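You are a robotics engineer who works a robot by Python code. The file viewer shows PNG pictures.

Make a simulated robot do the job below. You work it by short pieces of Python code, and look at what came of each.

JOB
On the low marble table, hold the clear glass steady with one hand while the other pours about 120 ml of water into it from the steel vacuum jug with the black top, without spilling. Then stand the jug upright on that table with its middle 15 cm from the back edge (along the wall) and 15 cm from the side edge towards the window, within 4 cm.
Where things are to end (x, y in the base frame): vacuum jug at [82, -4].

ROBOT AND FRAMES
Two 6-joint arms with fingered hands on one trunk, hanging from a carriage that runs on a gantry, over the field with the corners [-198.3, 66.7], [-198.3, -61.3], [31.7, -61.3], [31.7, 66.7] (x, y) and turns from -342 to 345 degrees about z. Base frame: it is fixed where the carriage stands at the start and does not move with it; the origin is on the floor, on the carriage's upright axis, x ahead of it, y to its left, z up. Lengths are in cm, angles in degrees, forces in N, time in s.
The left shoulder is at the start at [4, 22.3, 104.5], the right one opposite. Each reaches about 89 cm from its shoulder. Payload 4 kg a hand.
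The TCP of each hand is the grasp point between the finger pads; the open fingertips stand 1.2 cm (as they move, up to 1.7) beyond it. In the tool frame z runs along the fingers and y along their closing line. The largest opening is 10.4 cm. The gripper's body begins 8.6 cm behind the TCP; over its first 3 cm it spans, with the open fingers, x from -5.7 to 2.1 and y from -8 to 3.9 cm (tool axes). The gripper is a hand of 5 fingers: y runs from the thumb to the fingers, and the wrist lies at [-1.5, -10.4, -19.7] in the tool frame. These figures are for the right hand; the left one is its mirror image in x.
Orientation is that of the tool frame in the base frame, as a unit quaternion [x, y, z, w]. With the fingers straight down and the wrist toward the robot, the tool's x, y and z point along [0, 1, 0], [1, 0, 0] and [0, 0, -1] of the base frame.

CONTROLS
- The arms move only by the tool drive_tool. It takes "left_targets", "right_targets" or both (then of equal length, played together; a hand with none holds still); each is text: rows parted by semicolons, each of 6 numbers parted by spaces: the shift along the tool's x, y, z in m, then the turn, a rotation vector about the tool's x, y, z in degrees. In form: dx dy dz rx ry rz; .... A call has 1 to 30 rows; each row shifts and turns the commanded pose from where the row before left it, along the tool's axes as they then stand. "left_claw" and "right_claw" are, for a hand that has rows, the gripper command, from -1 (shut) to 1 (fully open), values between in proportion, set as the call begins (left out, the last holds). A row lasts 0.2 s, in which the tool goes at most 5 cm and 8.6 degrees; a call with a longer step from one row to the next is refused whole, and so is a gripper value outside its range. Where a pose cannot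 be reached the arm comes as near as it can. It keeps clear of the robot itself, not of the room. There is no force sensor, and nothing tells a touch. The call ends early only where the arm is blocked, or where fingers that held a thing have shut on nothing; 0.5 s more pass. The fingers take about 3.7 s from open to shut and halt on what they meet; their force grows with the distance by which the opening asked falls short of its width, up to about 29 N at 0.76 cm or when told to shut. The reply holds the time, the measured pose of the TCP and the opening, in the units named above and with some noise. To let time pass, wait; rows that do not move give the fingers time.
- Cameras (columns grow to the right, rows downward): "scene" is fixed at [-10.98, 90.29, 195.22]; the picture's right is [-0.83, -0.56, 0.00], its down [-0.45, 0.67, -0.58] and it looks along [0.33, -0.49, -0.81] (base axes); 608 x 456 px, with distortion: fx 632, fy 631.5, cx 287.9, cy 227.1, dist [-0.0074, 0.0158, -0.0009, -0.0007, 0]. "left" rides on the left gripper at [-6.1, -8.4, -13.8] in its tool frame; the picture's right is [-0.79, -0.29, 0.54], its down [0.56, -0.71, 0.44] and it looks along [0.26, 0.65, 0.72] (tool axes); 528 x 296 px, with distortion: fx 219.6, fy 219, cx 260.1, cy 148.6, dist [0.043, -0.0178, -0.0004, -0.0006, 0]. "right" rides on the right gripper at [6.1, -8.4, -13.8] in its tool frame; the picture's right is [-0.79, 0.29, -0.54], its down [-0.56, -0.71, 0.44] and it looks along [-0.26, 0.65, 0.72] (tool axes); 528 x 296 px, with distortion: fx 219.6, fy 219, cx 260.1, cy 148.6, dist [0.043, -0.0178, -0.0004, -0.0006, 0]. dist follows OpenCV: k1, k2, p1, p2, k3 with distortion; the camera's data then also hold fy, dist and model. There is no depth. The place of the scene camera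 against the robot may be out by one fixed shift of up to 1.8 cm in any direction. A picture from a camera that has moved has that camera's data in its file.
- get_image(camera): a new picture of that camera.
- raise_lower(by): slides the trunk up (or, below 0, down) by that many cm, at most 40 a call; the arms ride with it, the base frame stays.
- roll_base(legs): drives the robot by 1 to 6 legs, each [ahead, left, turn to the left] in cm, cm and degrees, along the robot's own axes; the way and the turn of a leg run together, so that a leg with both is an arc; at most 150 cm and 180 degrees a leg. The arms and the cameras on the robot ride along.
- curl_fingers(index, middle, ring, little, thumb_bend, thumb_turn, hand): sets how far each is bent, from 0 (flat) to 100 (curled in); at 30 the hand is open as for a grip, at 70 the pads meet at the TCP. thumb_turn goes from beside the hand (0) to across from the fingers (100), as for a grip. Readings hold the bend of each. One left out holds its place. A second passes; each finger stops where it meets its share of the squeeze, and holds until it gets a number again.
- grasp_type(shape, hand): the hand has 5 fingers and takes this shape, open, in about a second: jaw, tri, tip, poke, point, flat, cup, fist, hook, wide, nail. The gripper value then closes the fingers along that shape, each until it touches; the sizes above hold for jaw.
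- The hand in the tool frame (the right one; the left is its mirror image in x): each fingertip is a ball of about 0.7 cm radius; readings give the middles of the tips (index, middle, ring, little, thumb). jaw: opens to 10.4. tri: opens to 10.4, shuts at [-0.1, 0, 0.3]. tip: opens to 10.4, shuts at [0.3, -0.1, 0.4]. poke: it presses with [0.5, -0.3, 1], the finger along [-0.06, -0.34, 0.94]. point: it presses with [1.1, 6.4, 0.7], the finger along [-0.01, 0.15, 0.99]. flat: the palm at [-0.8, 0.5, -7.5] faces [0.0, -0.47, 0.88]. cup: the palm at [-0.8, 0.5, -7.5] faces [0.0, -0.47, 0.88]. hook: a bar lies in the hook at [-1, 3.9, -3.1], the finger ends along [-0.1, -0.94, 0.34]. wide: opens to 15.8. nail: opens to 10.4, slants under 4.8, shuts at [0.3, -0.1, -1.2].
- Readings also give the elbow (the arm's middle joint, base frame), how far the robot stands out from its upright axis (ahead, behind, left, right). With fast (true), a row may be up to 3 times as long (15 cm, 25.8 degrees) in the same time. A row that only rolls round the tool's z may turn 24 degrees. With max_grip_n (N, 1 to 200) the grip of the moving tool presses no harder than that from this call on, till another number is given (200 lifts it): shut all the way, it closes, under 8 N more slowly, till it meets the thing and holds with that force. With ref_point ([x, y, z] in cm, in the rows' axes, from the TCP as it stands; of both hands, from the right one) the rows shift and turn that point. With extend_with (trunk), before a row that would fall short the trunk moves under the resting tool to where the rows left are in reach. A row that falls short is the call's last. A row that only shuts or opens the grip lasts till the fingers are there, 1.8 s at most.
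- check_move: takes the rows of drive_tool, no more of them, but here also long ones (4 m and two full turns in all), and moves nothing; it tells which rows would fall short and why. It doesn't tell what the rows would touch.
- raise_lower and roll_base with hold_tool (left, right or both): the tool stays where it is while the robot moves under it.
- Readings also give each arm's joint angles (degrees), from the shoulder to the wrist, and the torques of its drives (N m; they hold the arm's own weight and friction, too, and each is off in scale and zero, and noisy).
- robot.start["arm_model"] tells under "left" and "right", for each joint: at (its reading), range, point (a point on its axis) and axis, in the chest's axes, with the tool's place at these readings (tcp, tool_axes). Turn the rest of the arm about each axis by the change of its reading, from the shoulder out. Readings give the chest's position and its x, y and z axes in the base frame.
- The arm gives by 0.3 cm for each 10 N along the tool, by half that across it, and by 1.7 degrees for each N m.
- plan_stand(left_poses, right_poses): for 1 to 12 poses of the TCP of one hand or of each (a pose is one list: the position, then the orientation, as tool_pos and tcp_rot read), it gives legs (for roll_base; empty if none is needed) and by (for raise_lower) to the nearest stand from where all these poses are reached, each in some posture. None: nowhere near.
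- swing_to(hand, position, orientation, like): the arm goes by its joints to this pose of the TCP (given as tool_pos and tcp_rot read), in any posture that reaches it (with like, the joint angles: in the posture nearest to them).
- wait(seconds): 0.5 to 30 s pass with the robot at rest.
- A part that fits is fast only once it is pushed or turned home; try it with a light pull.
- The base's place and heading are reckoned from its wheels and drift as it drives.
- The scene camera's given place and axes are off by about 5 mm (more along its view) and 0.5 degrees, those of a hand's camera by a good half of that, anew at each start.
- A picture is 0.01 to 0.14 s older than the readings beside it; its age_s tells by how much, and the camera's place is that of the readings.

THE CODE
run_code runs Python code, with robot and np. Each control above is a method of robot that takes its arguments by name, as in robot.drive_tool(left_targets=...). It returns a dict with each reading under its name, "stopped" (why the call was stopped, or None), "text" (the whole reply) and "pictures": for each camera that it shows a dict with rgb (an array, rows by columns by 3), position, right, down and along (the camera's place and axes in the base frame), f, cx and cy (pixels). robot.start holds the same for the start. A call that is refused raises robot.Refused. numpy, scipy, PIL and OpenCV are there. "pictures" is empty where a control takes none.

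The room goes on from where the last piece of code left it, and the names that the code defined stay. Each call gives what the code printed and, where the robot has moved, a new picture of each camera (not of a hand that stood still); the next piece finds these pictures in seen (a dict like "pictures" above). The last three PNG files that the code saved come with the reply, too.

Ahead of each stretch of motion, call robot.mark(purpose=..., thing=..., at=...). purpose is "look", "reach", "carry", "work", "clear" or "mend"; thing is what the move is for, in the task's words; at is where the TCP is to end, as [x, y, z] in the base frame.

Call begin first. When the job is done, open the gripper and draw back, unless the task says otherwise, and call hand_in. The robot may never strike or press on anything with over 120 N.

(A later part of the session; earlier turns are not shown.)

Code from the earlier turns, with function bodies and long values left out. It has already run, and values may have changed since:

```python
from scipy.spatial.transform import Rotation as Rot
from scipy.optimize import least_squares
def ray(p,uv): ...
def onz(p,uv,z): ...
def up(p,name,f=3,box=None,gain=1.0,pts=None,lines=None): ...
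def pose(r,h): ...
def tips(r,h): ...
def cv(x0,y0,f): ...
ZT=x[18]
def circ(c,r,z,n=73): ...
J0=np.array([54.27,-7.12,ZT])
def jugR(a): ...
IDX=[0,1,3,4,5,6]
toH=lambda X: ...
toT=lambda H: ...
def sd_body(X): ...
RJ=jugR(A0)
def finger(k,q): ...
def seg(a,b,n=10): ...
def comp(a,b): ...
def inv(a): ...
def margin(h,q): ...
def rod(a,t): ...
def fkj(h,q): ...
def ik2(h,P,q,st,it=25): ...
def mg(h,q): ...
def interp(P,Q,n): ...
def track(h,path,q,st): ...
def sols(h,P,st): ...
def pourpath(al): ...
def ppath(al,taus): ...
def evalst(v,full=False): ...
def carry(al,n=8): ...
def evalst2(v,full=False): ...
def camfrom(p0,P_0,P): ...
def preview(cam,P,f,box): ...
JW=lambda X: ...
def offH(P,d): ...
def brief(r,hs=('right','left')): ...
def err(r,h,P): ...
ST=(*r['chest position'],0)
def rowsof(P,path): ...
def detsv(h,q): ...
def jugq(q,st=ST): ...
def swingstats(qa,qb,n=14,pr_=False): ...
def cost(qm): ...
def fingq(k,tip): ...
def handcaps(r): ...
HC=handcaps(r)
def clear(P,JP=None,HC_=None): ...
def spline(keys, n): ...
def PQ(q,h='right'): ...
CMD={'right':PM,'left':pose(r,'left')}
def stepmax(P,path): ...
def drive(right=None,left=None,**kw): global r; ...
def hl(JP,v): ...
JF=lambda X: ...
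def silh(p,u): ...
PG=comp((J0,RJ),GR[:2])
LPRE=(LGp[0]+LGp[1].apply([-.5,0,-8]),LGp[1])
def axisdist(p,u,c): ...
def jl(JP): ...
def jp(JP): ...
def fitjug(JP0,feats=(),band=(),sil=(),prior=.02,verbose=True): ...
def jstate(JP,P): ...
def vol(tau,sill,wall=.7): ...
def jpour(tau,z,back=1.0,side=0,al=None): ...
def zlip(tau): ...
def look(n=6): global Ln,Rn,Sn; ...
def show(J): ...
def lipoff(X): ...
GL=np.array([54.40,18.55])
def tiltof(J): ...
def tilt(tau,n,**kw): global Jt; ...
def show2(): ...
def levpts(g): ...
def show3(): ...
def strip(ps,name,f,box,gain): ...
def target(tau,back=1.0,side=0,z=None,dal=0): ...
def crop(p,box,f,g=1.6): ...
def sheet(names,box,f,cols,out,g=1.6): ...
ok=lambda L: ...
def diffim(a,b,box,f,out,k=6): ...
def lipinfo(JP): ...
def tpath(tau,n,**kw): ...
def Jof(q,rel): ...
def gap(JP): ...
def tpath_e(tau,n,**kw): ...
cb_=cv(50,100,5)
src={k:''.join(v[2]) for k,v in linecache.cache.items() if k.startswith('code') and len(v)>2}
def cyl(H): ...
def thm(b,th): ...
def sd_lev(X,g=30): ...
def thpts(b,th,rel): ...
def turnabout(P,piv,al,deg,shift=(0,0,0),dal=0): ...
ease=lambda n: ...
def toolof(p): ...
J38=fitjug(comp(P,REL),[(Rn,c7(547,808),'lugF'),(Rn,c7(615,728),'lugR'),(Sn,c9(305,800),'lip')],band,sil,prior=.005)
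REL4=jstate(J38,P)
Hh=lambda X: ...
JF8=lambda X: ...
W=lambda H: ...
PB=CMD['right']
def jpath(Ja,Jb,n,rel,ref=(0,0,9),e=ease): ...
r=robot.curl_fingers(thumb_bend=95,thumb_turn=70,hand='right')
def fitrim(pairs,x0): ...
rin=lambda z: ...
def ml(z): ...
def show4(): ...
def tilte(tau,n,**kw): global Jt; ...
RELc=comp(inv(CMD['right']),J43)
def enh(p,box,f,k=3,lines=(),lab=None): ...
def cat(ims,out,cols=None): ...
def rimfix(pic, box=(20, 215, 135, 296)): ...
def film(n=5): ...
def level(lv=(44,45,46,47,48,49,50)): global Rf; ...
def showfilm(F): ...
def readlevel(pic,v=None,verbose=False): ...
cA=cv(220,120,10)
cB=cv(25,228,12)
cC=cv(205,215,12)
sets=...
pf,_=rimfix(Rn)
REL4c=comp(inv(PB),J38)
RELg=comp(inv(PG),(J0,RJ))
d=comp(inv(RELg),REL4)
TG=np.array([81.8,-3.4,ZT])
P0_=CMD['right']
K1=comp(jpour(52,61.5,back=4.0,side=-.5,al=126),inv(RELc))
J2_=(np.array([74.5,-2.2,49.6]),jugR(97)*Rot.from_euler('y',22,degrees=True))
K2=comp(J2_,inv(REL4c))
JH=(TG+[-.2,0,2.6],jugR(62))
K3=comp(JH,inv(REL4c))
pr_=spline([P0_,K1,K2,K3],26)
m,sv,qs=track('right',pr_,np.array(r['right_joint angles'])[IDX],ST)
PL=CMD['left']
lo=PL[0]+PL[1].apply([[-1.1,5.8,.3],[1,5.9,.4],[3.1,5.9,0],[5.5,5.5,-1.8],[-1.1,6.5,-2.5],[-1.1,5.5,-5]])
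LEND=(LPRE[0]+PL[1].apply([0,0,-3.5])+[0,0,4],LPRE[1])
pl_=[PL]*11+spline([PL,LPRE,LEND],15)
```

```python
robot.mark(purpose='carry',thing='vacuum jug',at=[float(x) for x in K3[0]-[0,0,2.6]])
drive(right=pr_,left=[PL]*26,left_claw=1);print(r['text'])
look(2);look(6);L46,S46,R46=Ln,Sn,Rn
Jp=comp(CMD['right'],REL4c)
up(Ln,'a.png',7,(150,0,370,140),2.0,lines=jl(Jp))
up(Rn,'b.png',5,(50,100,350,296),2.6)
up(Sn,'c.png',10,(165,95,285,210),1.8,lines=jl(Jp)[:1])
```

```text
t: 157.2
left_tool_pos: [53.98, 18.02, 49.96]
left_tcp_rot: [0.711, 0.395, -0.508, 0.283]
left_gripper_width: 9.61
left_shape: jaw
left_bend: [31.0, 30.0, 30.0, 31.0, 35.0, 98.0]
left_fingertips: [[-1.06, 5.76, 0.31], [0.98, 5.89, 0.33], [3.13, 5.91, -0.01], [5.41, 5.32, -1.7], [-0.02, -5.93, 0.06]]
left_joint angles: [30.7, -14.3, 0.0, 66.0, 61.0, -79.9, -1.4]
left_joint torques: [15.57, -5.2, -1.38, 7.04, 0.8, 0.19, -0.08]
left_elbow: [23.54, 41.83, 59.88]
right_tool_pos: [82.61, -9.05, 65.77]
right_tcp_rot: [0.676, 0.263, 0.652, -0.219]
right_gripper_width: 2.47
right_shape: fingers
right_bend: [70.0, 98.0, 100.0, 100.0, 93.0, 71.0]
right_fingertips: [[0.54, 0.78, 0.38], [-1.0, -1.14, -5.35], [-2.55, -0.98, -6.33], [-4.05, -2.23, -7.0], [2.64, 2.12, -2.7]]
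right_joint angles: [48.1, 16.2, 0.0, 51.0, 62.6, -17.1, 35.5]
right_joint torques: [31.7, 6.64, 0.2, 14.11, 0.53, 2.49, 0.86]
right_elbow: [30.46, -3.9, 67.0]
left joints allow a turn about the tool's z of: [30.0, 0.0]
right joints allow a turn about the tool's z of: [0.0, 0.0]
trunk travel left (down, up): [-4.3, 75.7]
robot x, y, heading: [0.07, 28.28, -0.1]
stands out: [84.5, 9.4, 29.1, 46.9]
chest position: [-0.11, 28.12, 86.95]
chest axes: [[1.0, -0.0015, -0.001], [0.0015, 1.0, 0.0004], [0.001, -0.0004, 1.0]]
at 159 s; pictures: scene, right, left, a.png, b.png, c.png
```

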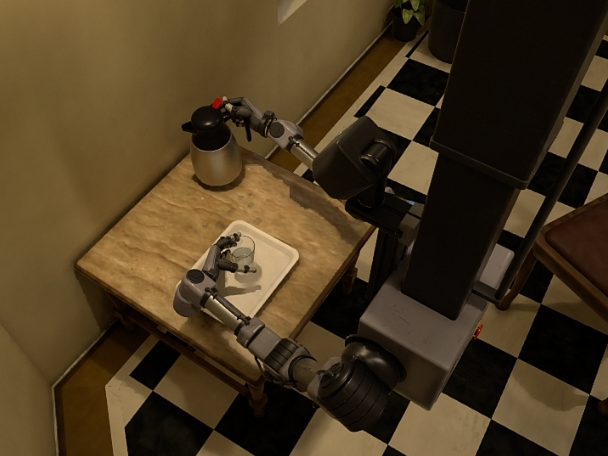

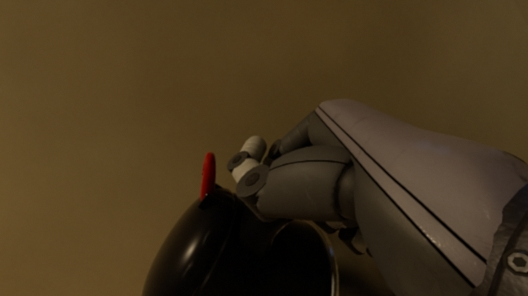

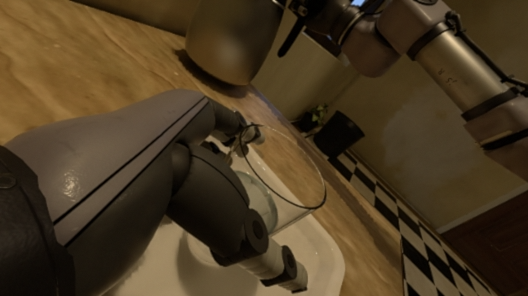

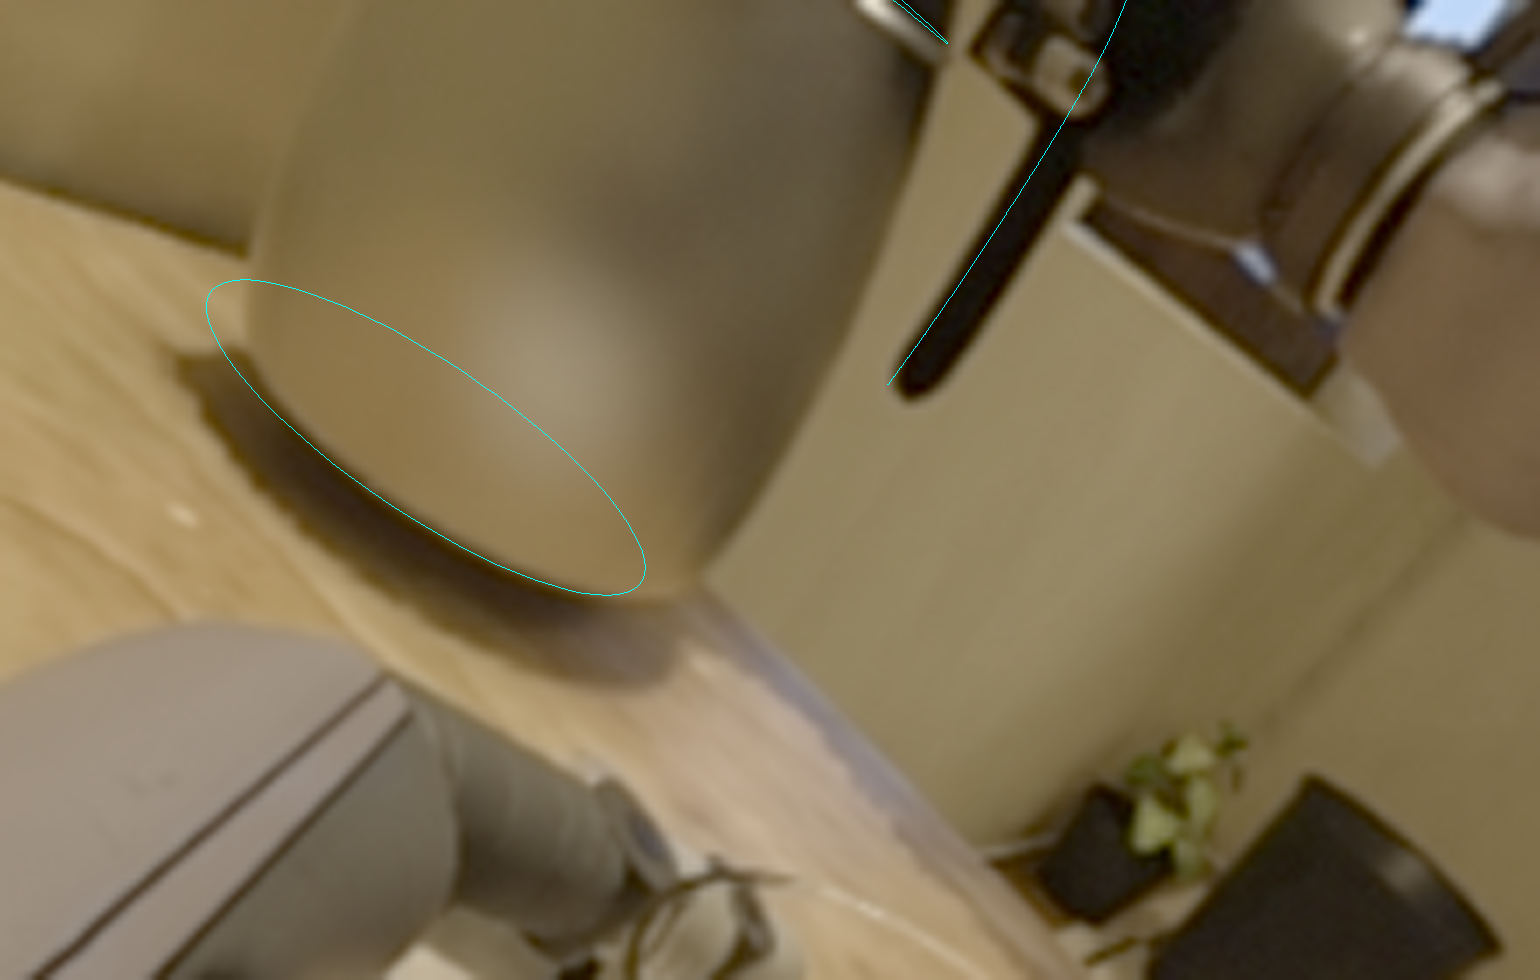

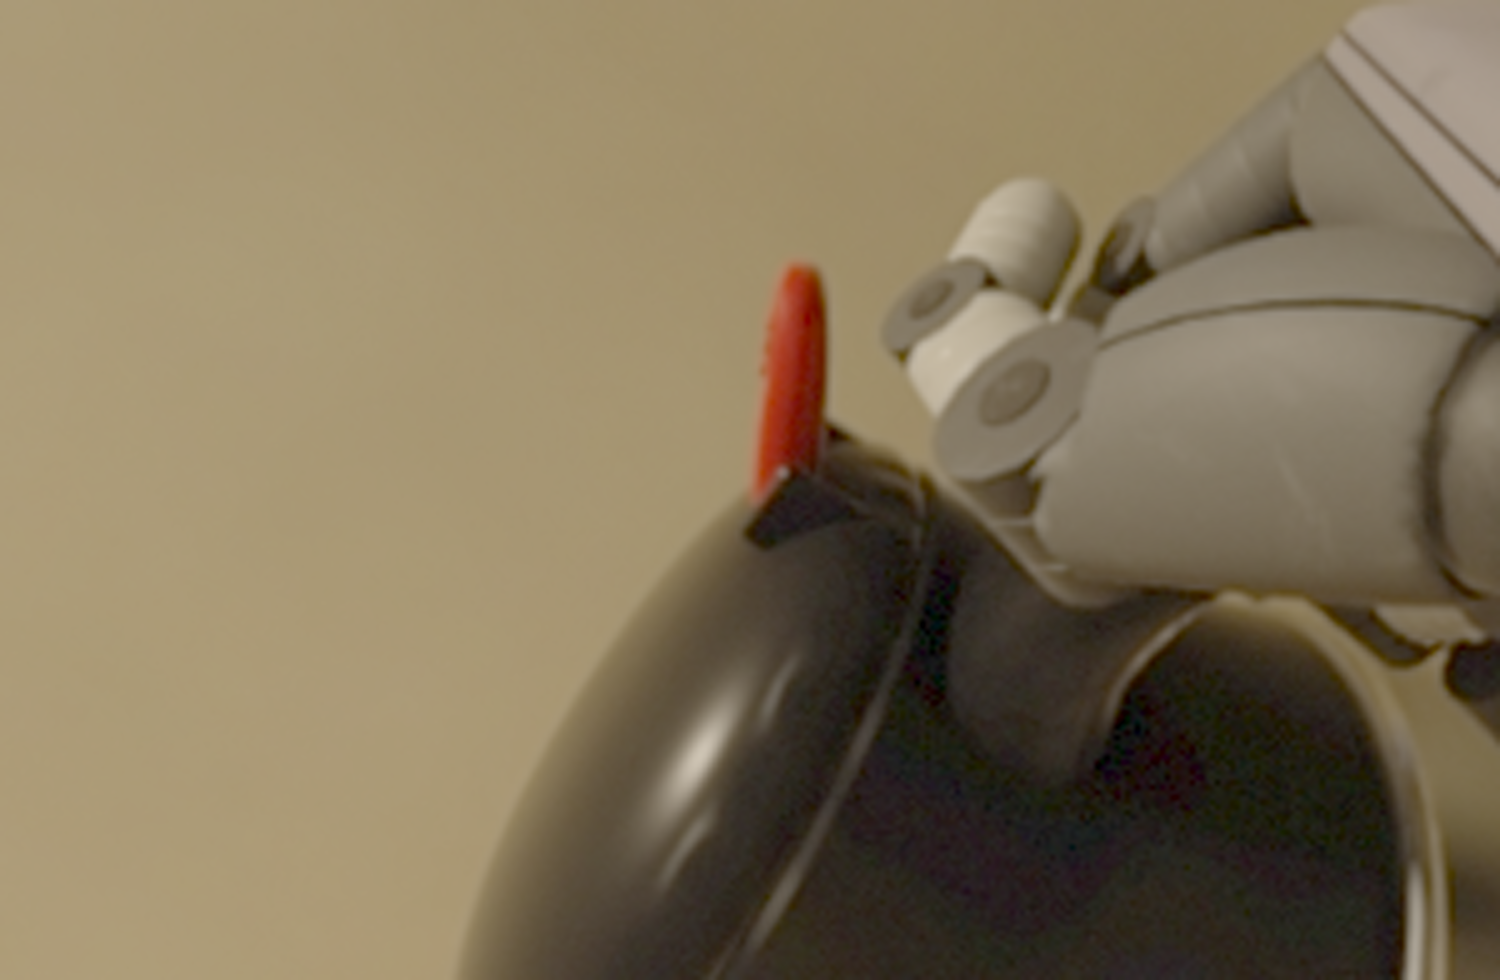

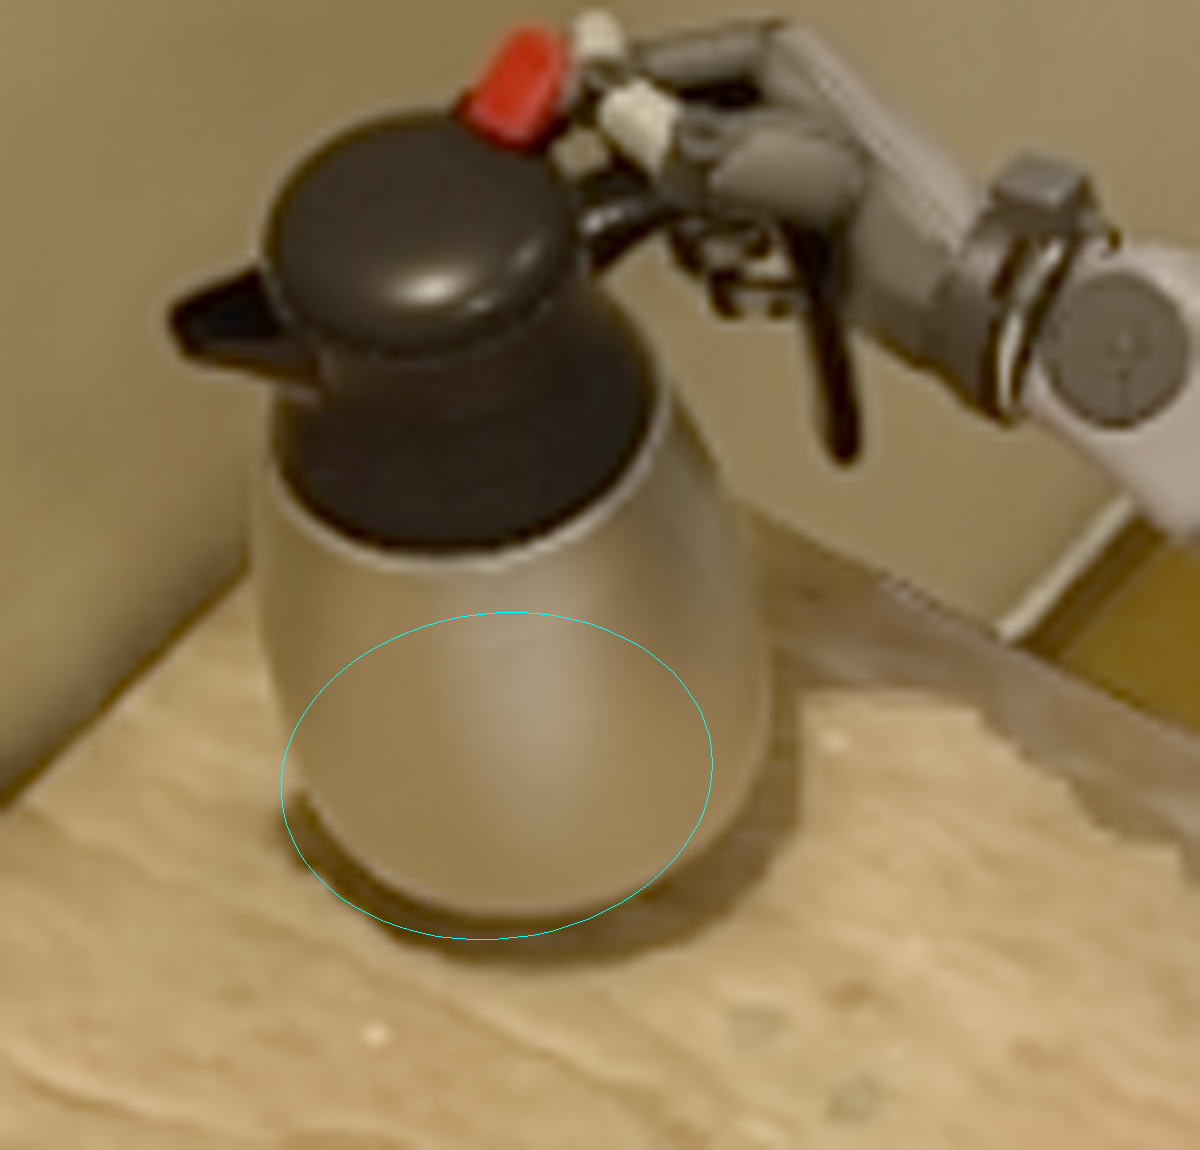

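```python
cL=cv(150,0,7);cS=cv(165,95,10)
sil=[(Sn,cS(*u)) for u in[(250,560),(275,700),(310,800),(400,885),(520,917),(650,885),(740,800),(772,690),(750,560),(700,440),(263,250),(410,110),(300,170)]]
sil+=[(Ln,cL(*u)) for u in[(350,20),(290,150),(250,270),(262,370),(400,490),(540,572),(660,600),(760,500),(850,330),(915,160)]]
sil+=[(Rn,cb_(*u)) for u in[(735,505),(640,605),(540,750),(480,880),(458,970)]]
band=[(Ln,cL(*u)) for u in[(870,8),(925,55)]]+[(Sn,cS(*u)) for u in[(272,470),(330,535),(440,563),(540,548),(625,485),(662,400)]]+[(Rn,cb_(*u)) for u in[(1365,680),(1405,775),(1425,900)]]
J46=fitjug(Jp,[(Sn,cS(175,328),'lip'),(Sn,cS(846,455),'hend'),(Ln,cL(908,390),'hend'),(Rn,cb_(742,530),'lugF'),(Rn,cb_(785,467),'lugR')],band,sil,prior=.005)
P=pose(r,'right');REL5=jstate(J46,P);REL5c=comp(inv(CMD['right']),J46);print(err(r,'right',CMD['right']))
d=comp(inv(RELg),REL5);print('vs grasp',d[0].round(2),np.degrees(d[1].as_rotvec()).round(1))
up(Ln,'a.png',7,(150,0,370,140),2.0,lines=jl(J46))
up(Sn,'c.png',10,(165,95,285,210),1.8,lines=jl(J46),pts=tips(r,'right'))
```

```text
fit [81.76 -5.45 45.  ] [58.51  2.93 -1.16] res 0.63 0.15
lowest 1.84 lever FL FR RR RL [[4.0, 0.7, 7.3], [4.1, 2.7, 8.1], [5.3, 3.4, 5.3], [5.4, 1.6, 4.7]] handle [[-1.0, -1.0, 0.8], [-2.6, -1.1, 0.2], [-4.0, -1.1, 0.1], [-5.8, -1.2, -0.1]]
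(array([-0.62, -0.76, -0.88]), array([ 0.69,  0.97, -1.58]))
vs grasp [-4.73 -0.72 -1.11] [-0.8 13.1 -9.4]
at 159 s; pictures: a.png, c.png
```

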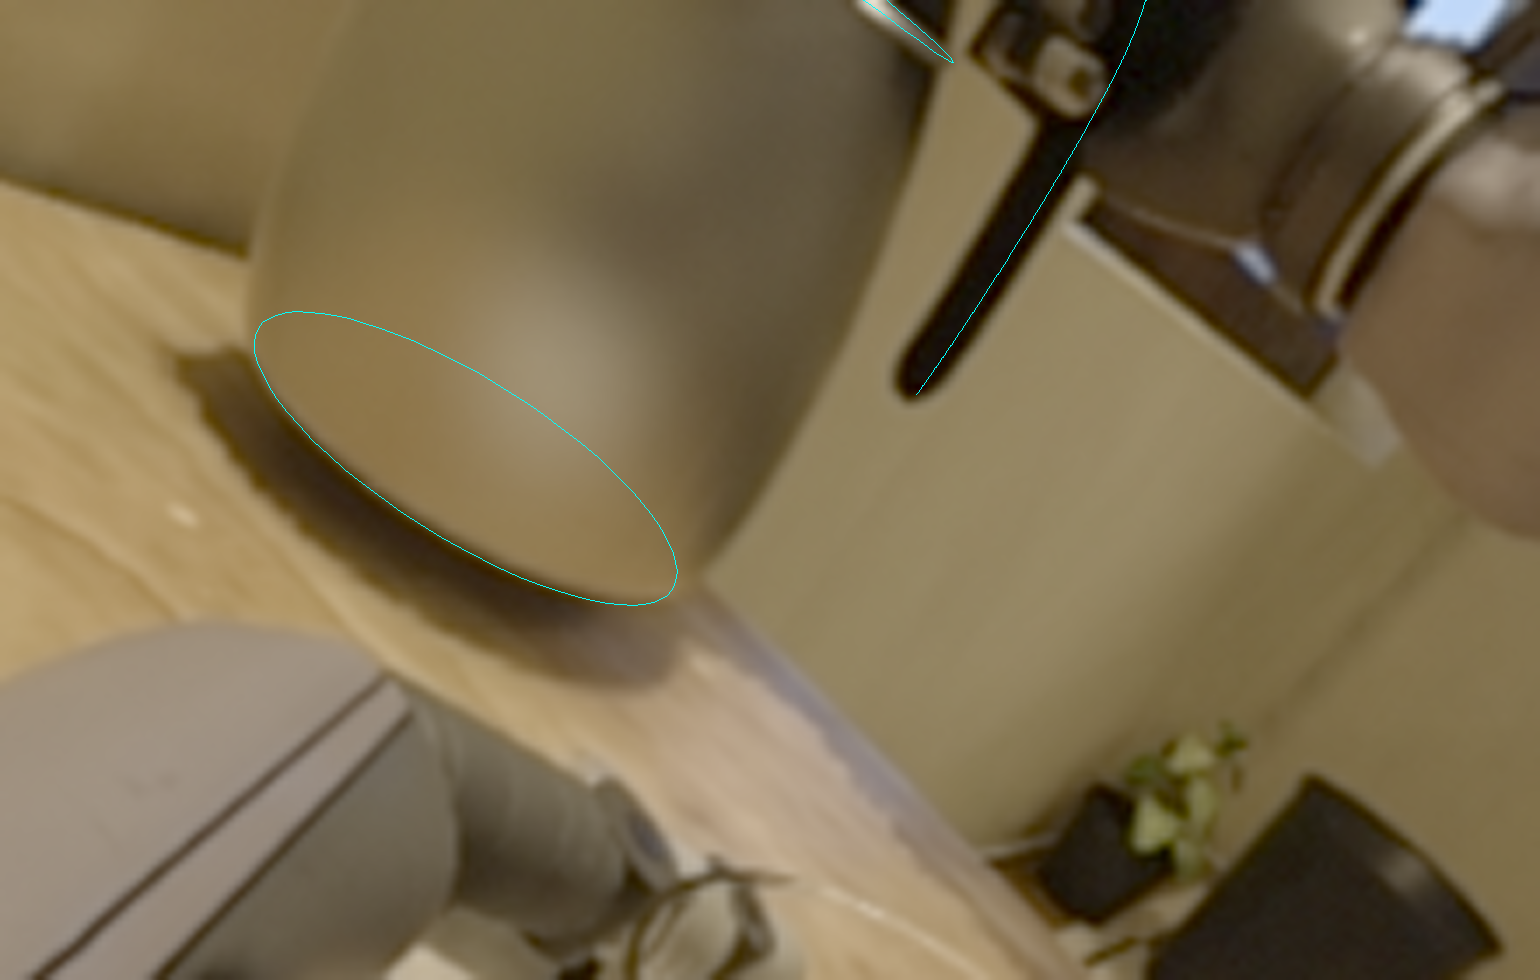

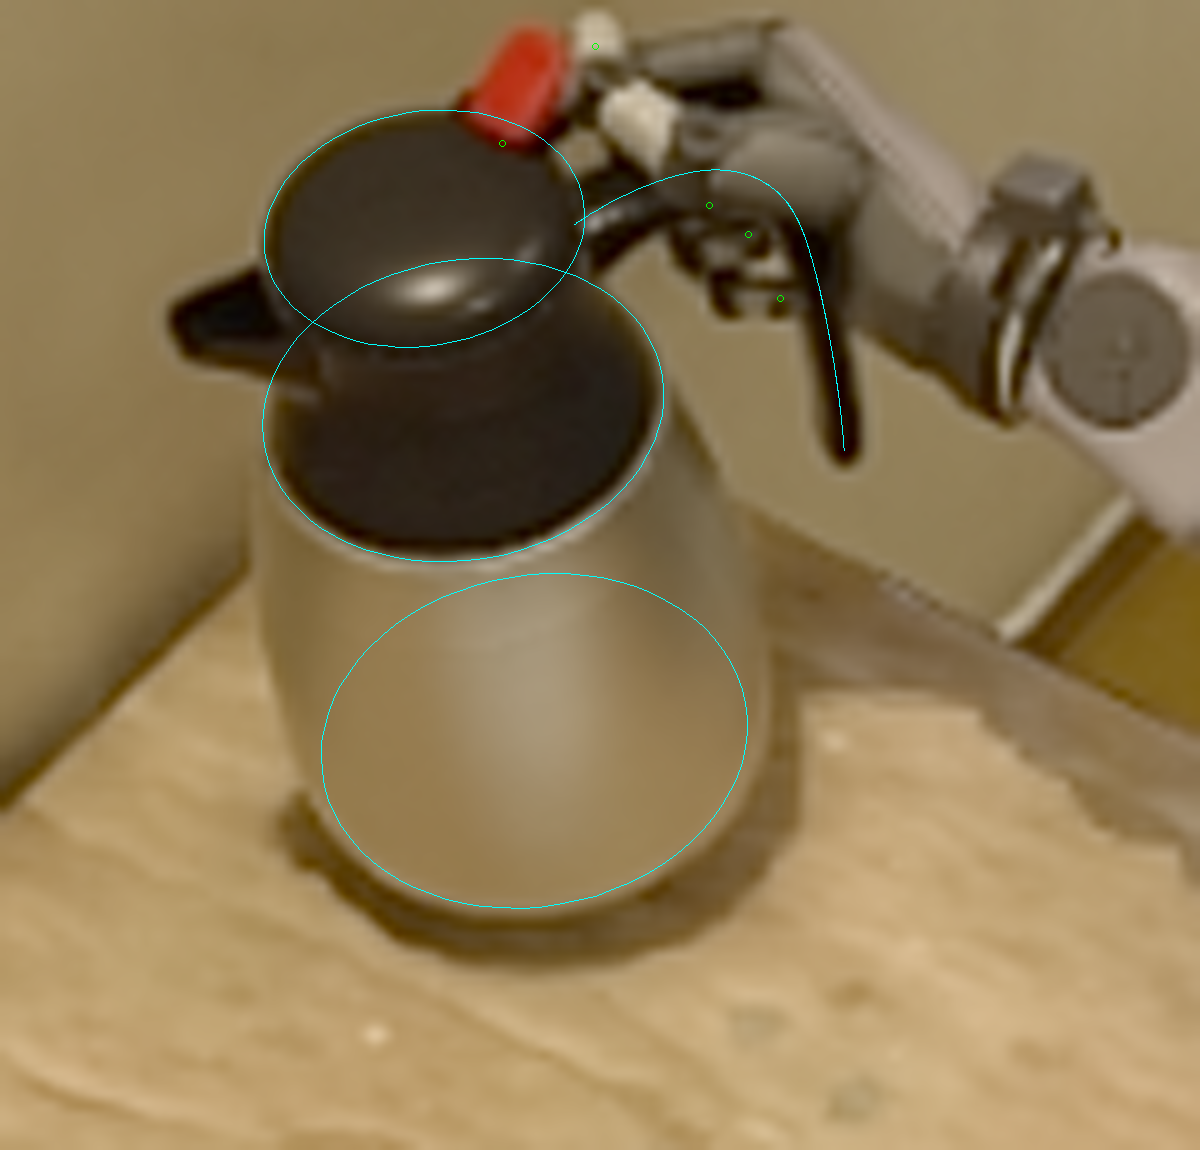

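```python
JE=(np.array([81.8,-3.6,ZT]),jugR(59.0))
Pc=CMD['right'];D1=comp((JE[0]+[0,0,.9],JE[1]),inv(REL5c));D2=comp(JE,inv(REL5c));D3=comp(JE,inv(REL5));D3=(D3[0]-[0,0,.15],D3[1])
pd_=spline([Pc,D1,D2,D3],14);m,sv,qs=track('right',pd_,np.array(r['right_joint angles'])[IDX],ST);print(m,sv,qs[-1].round(0),stepmax(Pc,pd_))
pts,rad,lab=HC;keep=lab!='th';Q=thm(95,66)
HCx=(np.r_[pts[keep],toT(np.r_[seg(Q[0],Q[1],8),seg(Q[1],Q[2],10),seg(Q[2],Q[3],8)])],np.r_[rad[keep],np.linspace(1.5,1.2,8),np.full(18,1.05)],np.r_[lab[keep],['th']*26])
fin=np.array([l[0] in 'imrl' for l in HCx[2]]);HCf=tuple(a[fin] for a in HCx)
print('orig',[clear(offH(PG,d),None,HCf)[:2] for d in([0,0,0],[-.4,.3,-1],[-.9,2.1,-2],[-1,3,-5])])
for d in([0,0,0],[-.2,0,-.5],[-.3,.2,-1],[-.4,.8,-1.3],[-.5,1.6,-1.6],[-.6,2.4,-2.2],[-.6,2.8,-3.2],[-.6,3,-5],[-.6,3,-7],[0,2.5,-9]):
    print(d,clear(offH(D3,d),JE,HCf)[:2],clear(offH(D3,d),JE,HCx))
```

```text
39.25534222082588 1.5681307668149074 [ 47.  17.  48.  77. -16.  24.] (np.float64(0.47), np.float64(0.66))
orig [[(-0.01, 'l0'), (0.41, 'm2')], [(0.57, 'l0'), (1.42, 'm2')], [(1.27, 'l2'), (2.81, 'r2')], [(1.73, 'l2'), (5.92, 'r2')]]
[0, 0, 0] [(0.55, 'm2'), (0.05, 'r2')] [(-0.73, 'palm'), (0.05, 'r2'), (2.0, 'th')]
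[-0.2, 0, -0.5] [(0.86, 'm2'), (0.46, 'r2')] [(-0.24, 'palm'), (0.46, 'r2'), (2.52, 'th')]
[-0.3, 0.2, -1] [(1.07, 'm2'), (0.9, 'r2')] [(0.25, 'palm'), (0.9, 'r2'), (3.05, 'th')]
[-0.4, 0.8, -1.3] [(1.41, 'm2'), (1.19, 'r2')] [(0.55, 'palm'), (1.19, 'r2'), (3.46, 'th')]
[-0.5, 1.6, -1.6] [(1.98, 'm2'), (1.56, 'r2')] [(0.85, 'palm'), (1.56, 'r2'), (3.92, 'th')]
[-0.6, 2.4, -2.2] [(2.7, 'm2'), (2.26, 'r2')] [(1.28, 'th'), (2.26, 'r2'), (4.66, 'th')]
[-0.6, 2.8, -3.2] [(2.63, 'l2'), (3.28, 'r2')] [(2.12, 'th'), (3.28, 'r2'), (5.66, 'th')]
[-0.6, 3, -5] [(2.6, 'l2'), (4.98, 'r2')] [(2.6, 'l2'), (4.98, 'r2'), (7.4, 'th')]
[-0.6, 3, -7] [(3.17, 'l2'), (6.84, 'r2')] [(3.17, 'l2'), (6.84, 'r2'), (8.79, 'm2')]
[0, 2.5, -9] [(3.99, 'r2'), (8.8, 'r2')] [(3.99, 'r2'), (8.8, 'r2'), (9.76, 'i2')]
at 159 s; pictures: none, as the robot has not moved
```

```python
pl_=spline([PL,LPRE,LEND],14)
c=robot.check_move(right_targets=rowsof(Pc,pd_),left_targets=rowsof(PL,pl_));assert c['text'].startswith('every row'),c['text']
robot.mark(purpose='carry',thing='vacuum jug',at=[float(x) for x in D3[0]])
drive(right=pd_,left=pl_);print(r['t'],r['right_joint angles'],r['right_joint torques'],r['right_bend'],err(r,'right',CMD['right']))
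look(2);look(6);L47,S47,R47=Ln,Sn,Rn
up(Ln,'a.png',4,(100,0,480,296),1.8,lines=jl(JE))
up(Sn,'c.png',10,(165,95,285,210),1.8,lines=jl(JE))
```

```text
164.7 [47.3, 16.2, 0.0, 48.3, 69.8, -15.1, 31.8] [19.25, 5.37, -0.19, 5.41, -0.31, 0.53, 0.15] [70.0, 99.0, 100.0, 100.0, 95.0, 73.0] (array([ 0.19, -0.86, -0.11]), array([ 1.03,  1.26, -1.29]))
at 166 s; pictures: scene, right, left, a.png, c.png
```

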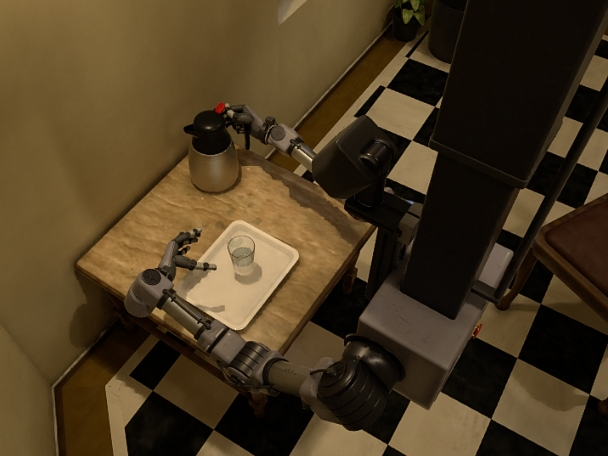

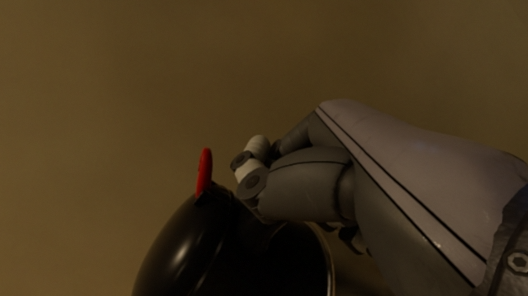

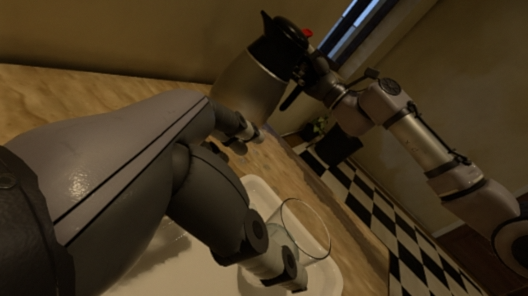

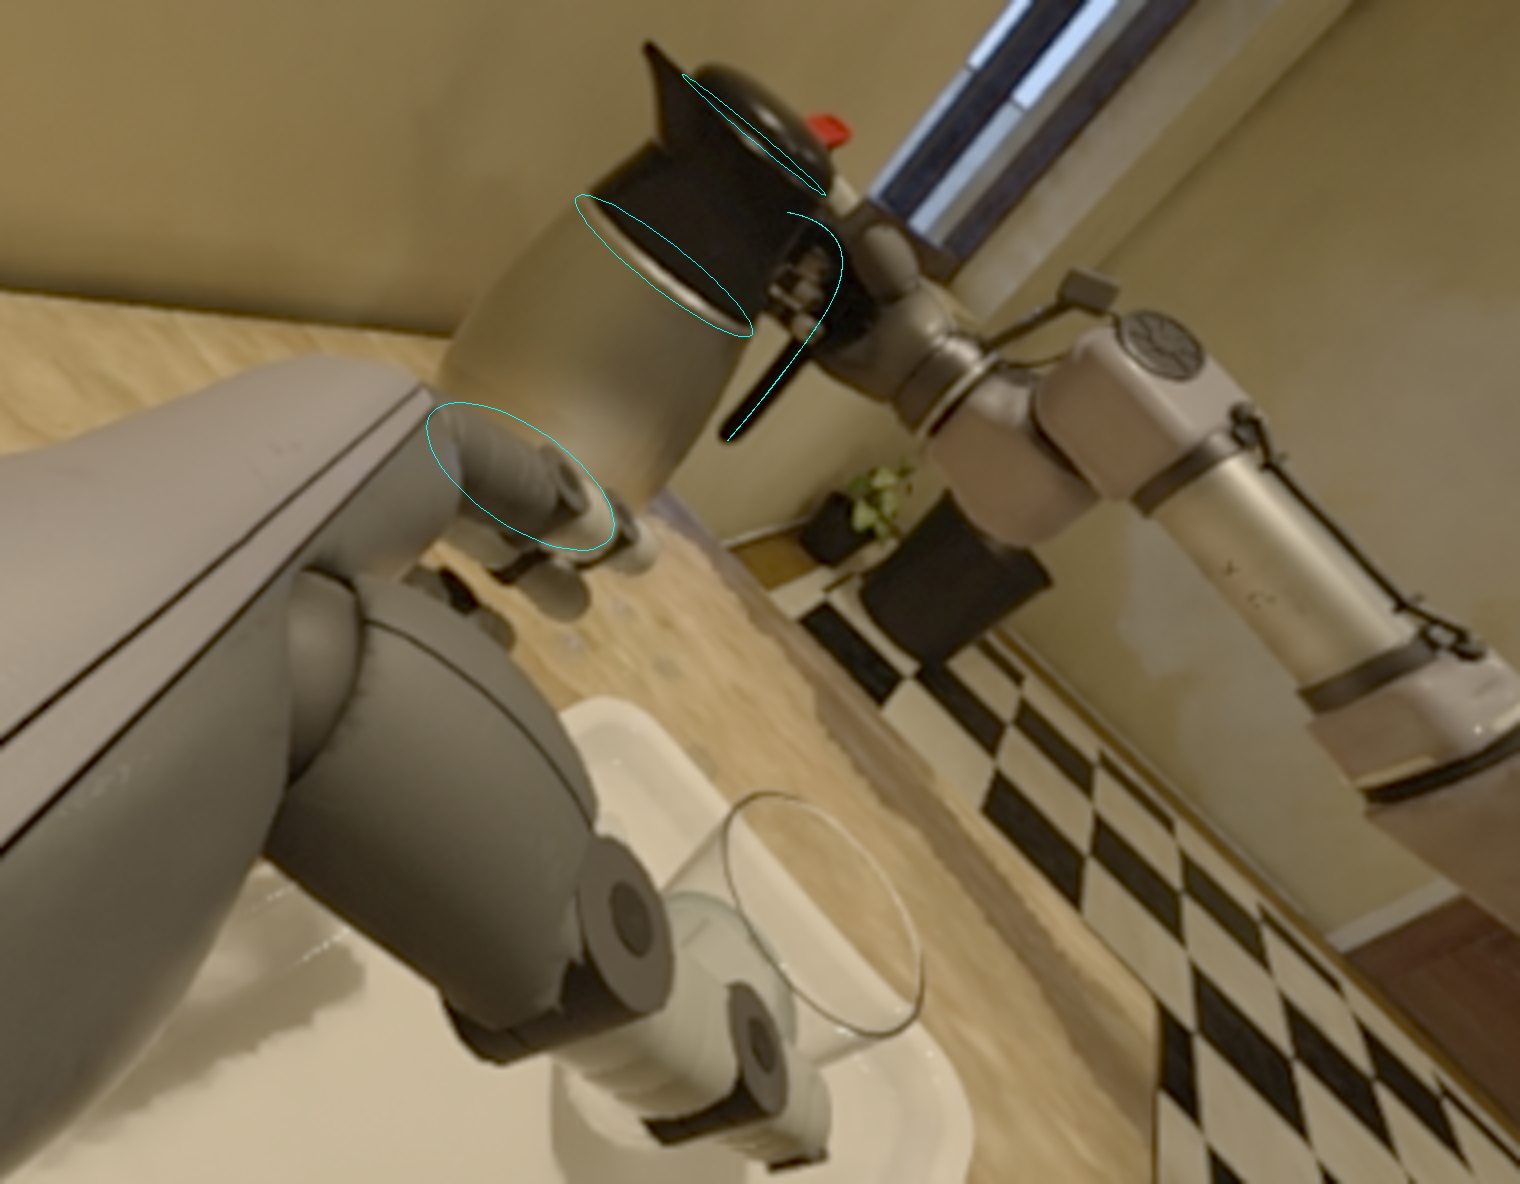

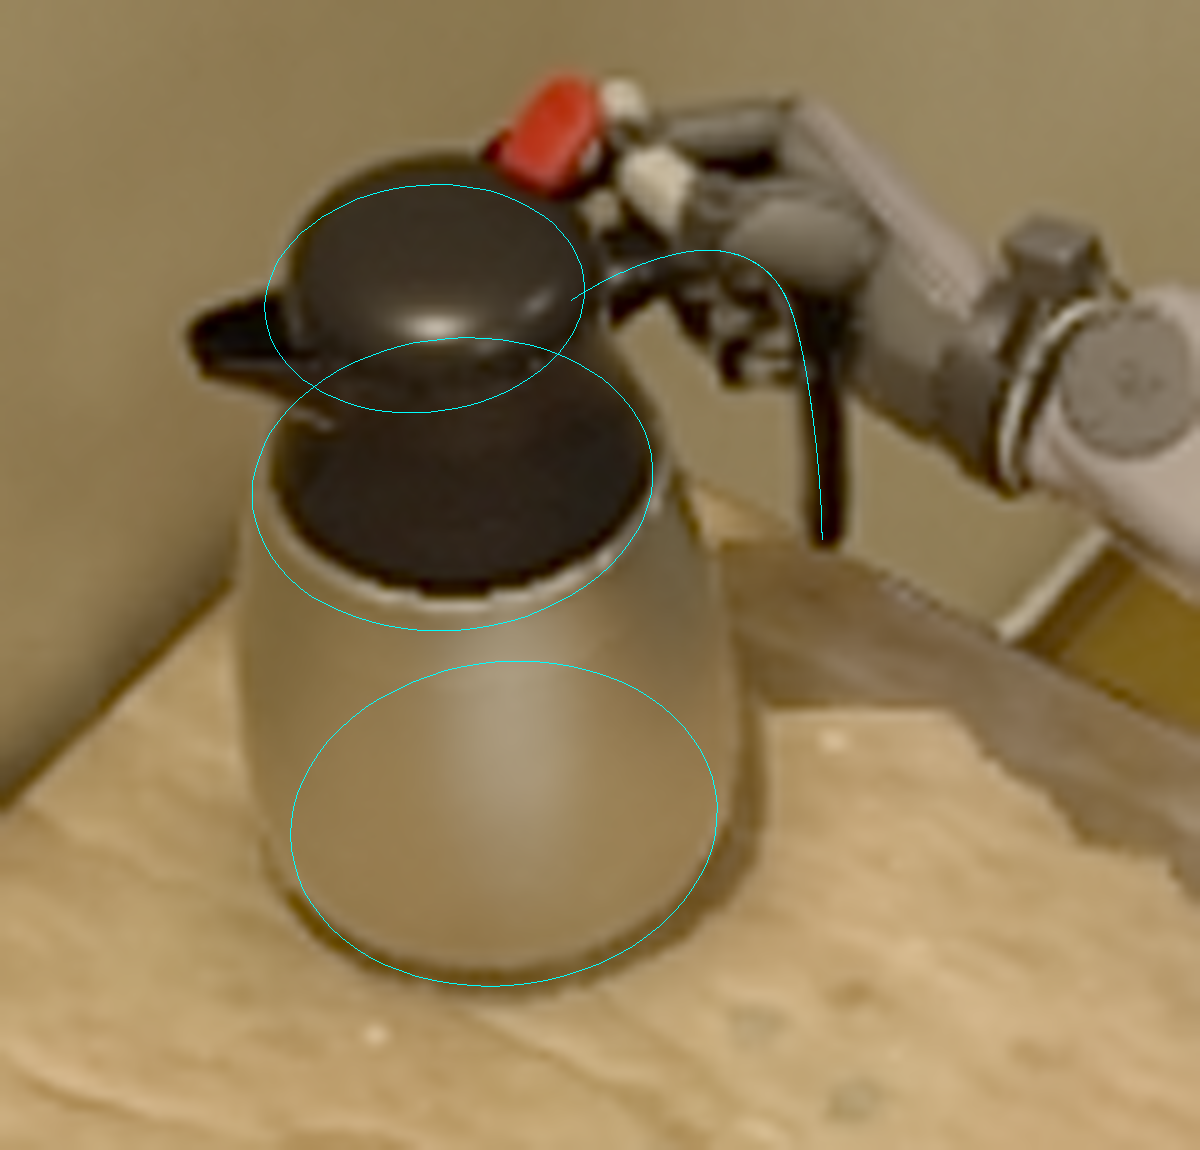

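```python
cL4=cv(100,0,4)
sil=[(Sn,cS(*u)) for u in[(237,600),(243,750),(275,870),(380,952),(490,970),(620,935),(710,850),(740,740),(722,590),(690,510),(288,290),(440,152),(330,205)]]
sil+=[(Ln,cL4(*u)) for u in[(545,235),(480,305),(443,365),(665,478),(720,390),(620,165),(710,63),(790,103)]]
band=[(Ln,cL4(*u)) for u in[(590,212),(635,258),(690,298),(745,322)]]+[(Sn,cS(*u)) for u in[(272,500),(335,570),(450,602),(550,590),(630,540),(668,460)]]
J47=fitjug(JE,[(Sn,cS(192,350),'lip'),(Ln,cL4(648,45),'lip'),(Sn,cS(826,538),'hend'),(Ln,cL4(727,436),'hend')],band,sil,prior=.005)
jstate(J47,pose(r,'right'))
ax_=J47[1].apply([0,0,1]);print(tiltof(J47),ax_)
B=J47[0]+J47[1].apply(circ([0,0],6.7,0));piv=B[np.argmin(B[:,2])];Qr=Rot.from_rotvec(np.cross(ax_,[0,0,1]))
g_=J47[0]+J47[1].apply([-10,0,18]);print('grip point must move',piv+Qr.apply(g_-piv)-g_,'flat base',piv+Qr.apply(J47[0]-piv))
```

```text
fit [82.19 -3.85 43.07] [57.88 -1.87  0.19] res 0.4 0.14
lowest 0.06 lever FL FR RR RL [[4.3, 0.4, 7.2], [4.5, 2.4, 7.9], [5.6, 3.1, 5.1], [5.7, 1.3, 4.5]] handle [[-1.0, -1.1, 0.7], [-2.6, -1.2, 0.2], [-4.0, -1.2, 0.1], [-5.8, -1.2, -0.0]]
1.8765827550457133 [-0.01 -0.03  1.  ]
grip point must move [0.26 0.53 0.12] flat base [82.19 -3.84 42.85]
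at 166 s; pictures: none, as the robot has not moved
```

```python
PX=offH(D3,[1.5,2.6,-10])
robot.mark(purpose='clear',thing='vacuum jug',at=[float(x) for x in PX[0]])
r=robot.curl_fingers(thumb_bend=96,thumb_turn=22,hand='right');print(r['right_bend'])
r=robot.curl_fingers(index=55,middle=88,ring=88,little=88,hand='right');print(r['t'],r['right_bend'],r['right_joint angles'],r['right_joint torques'],err(r,'right',CMD['right']),toH(r['right_fingertips']).round(2).tolist())
look(2);look(6);L48,S48,R48=Ln,Sn,Rn
JF_=(np.array([82.19,-3.84,ZT]),jugR(58))
up(Ln,'a.png',8,(195,0,365,150),2.0,lines=jl(JF_))
up(Sn,'c.png',10,(165,95,285,210),1.8,lines=jl(JF_))
up(Rn,'b.png',5,(100,80,400,296),2.6)
```

```text
[70.0, 100.0, 100.0, 100.0, 94.0, 34.0]
169.7 [55.0, 88.0, 88.0, 88.0, 100.0, 22.0] [46.0, 16.6, 0.0, 49.1, 73.5, -14.6, 28.6] [22.33, 5.0, -0.1, 7.91, -0.23, 0.79, -0.15] (array([-0.44, -0.8 , -0.87]), array([ 0.76,  0.82, -1.36])) [[0.84, 5.72, 5.97], [-1.06, 0.21, 4.48], [-2.5, -0.25, 4.19], [-4.03, -0.57, 3.71], [4.42, 4.26, 1.21]]
at 172 s; pictures: scene, right, a.png, c.png, b.png
```

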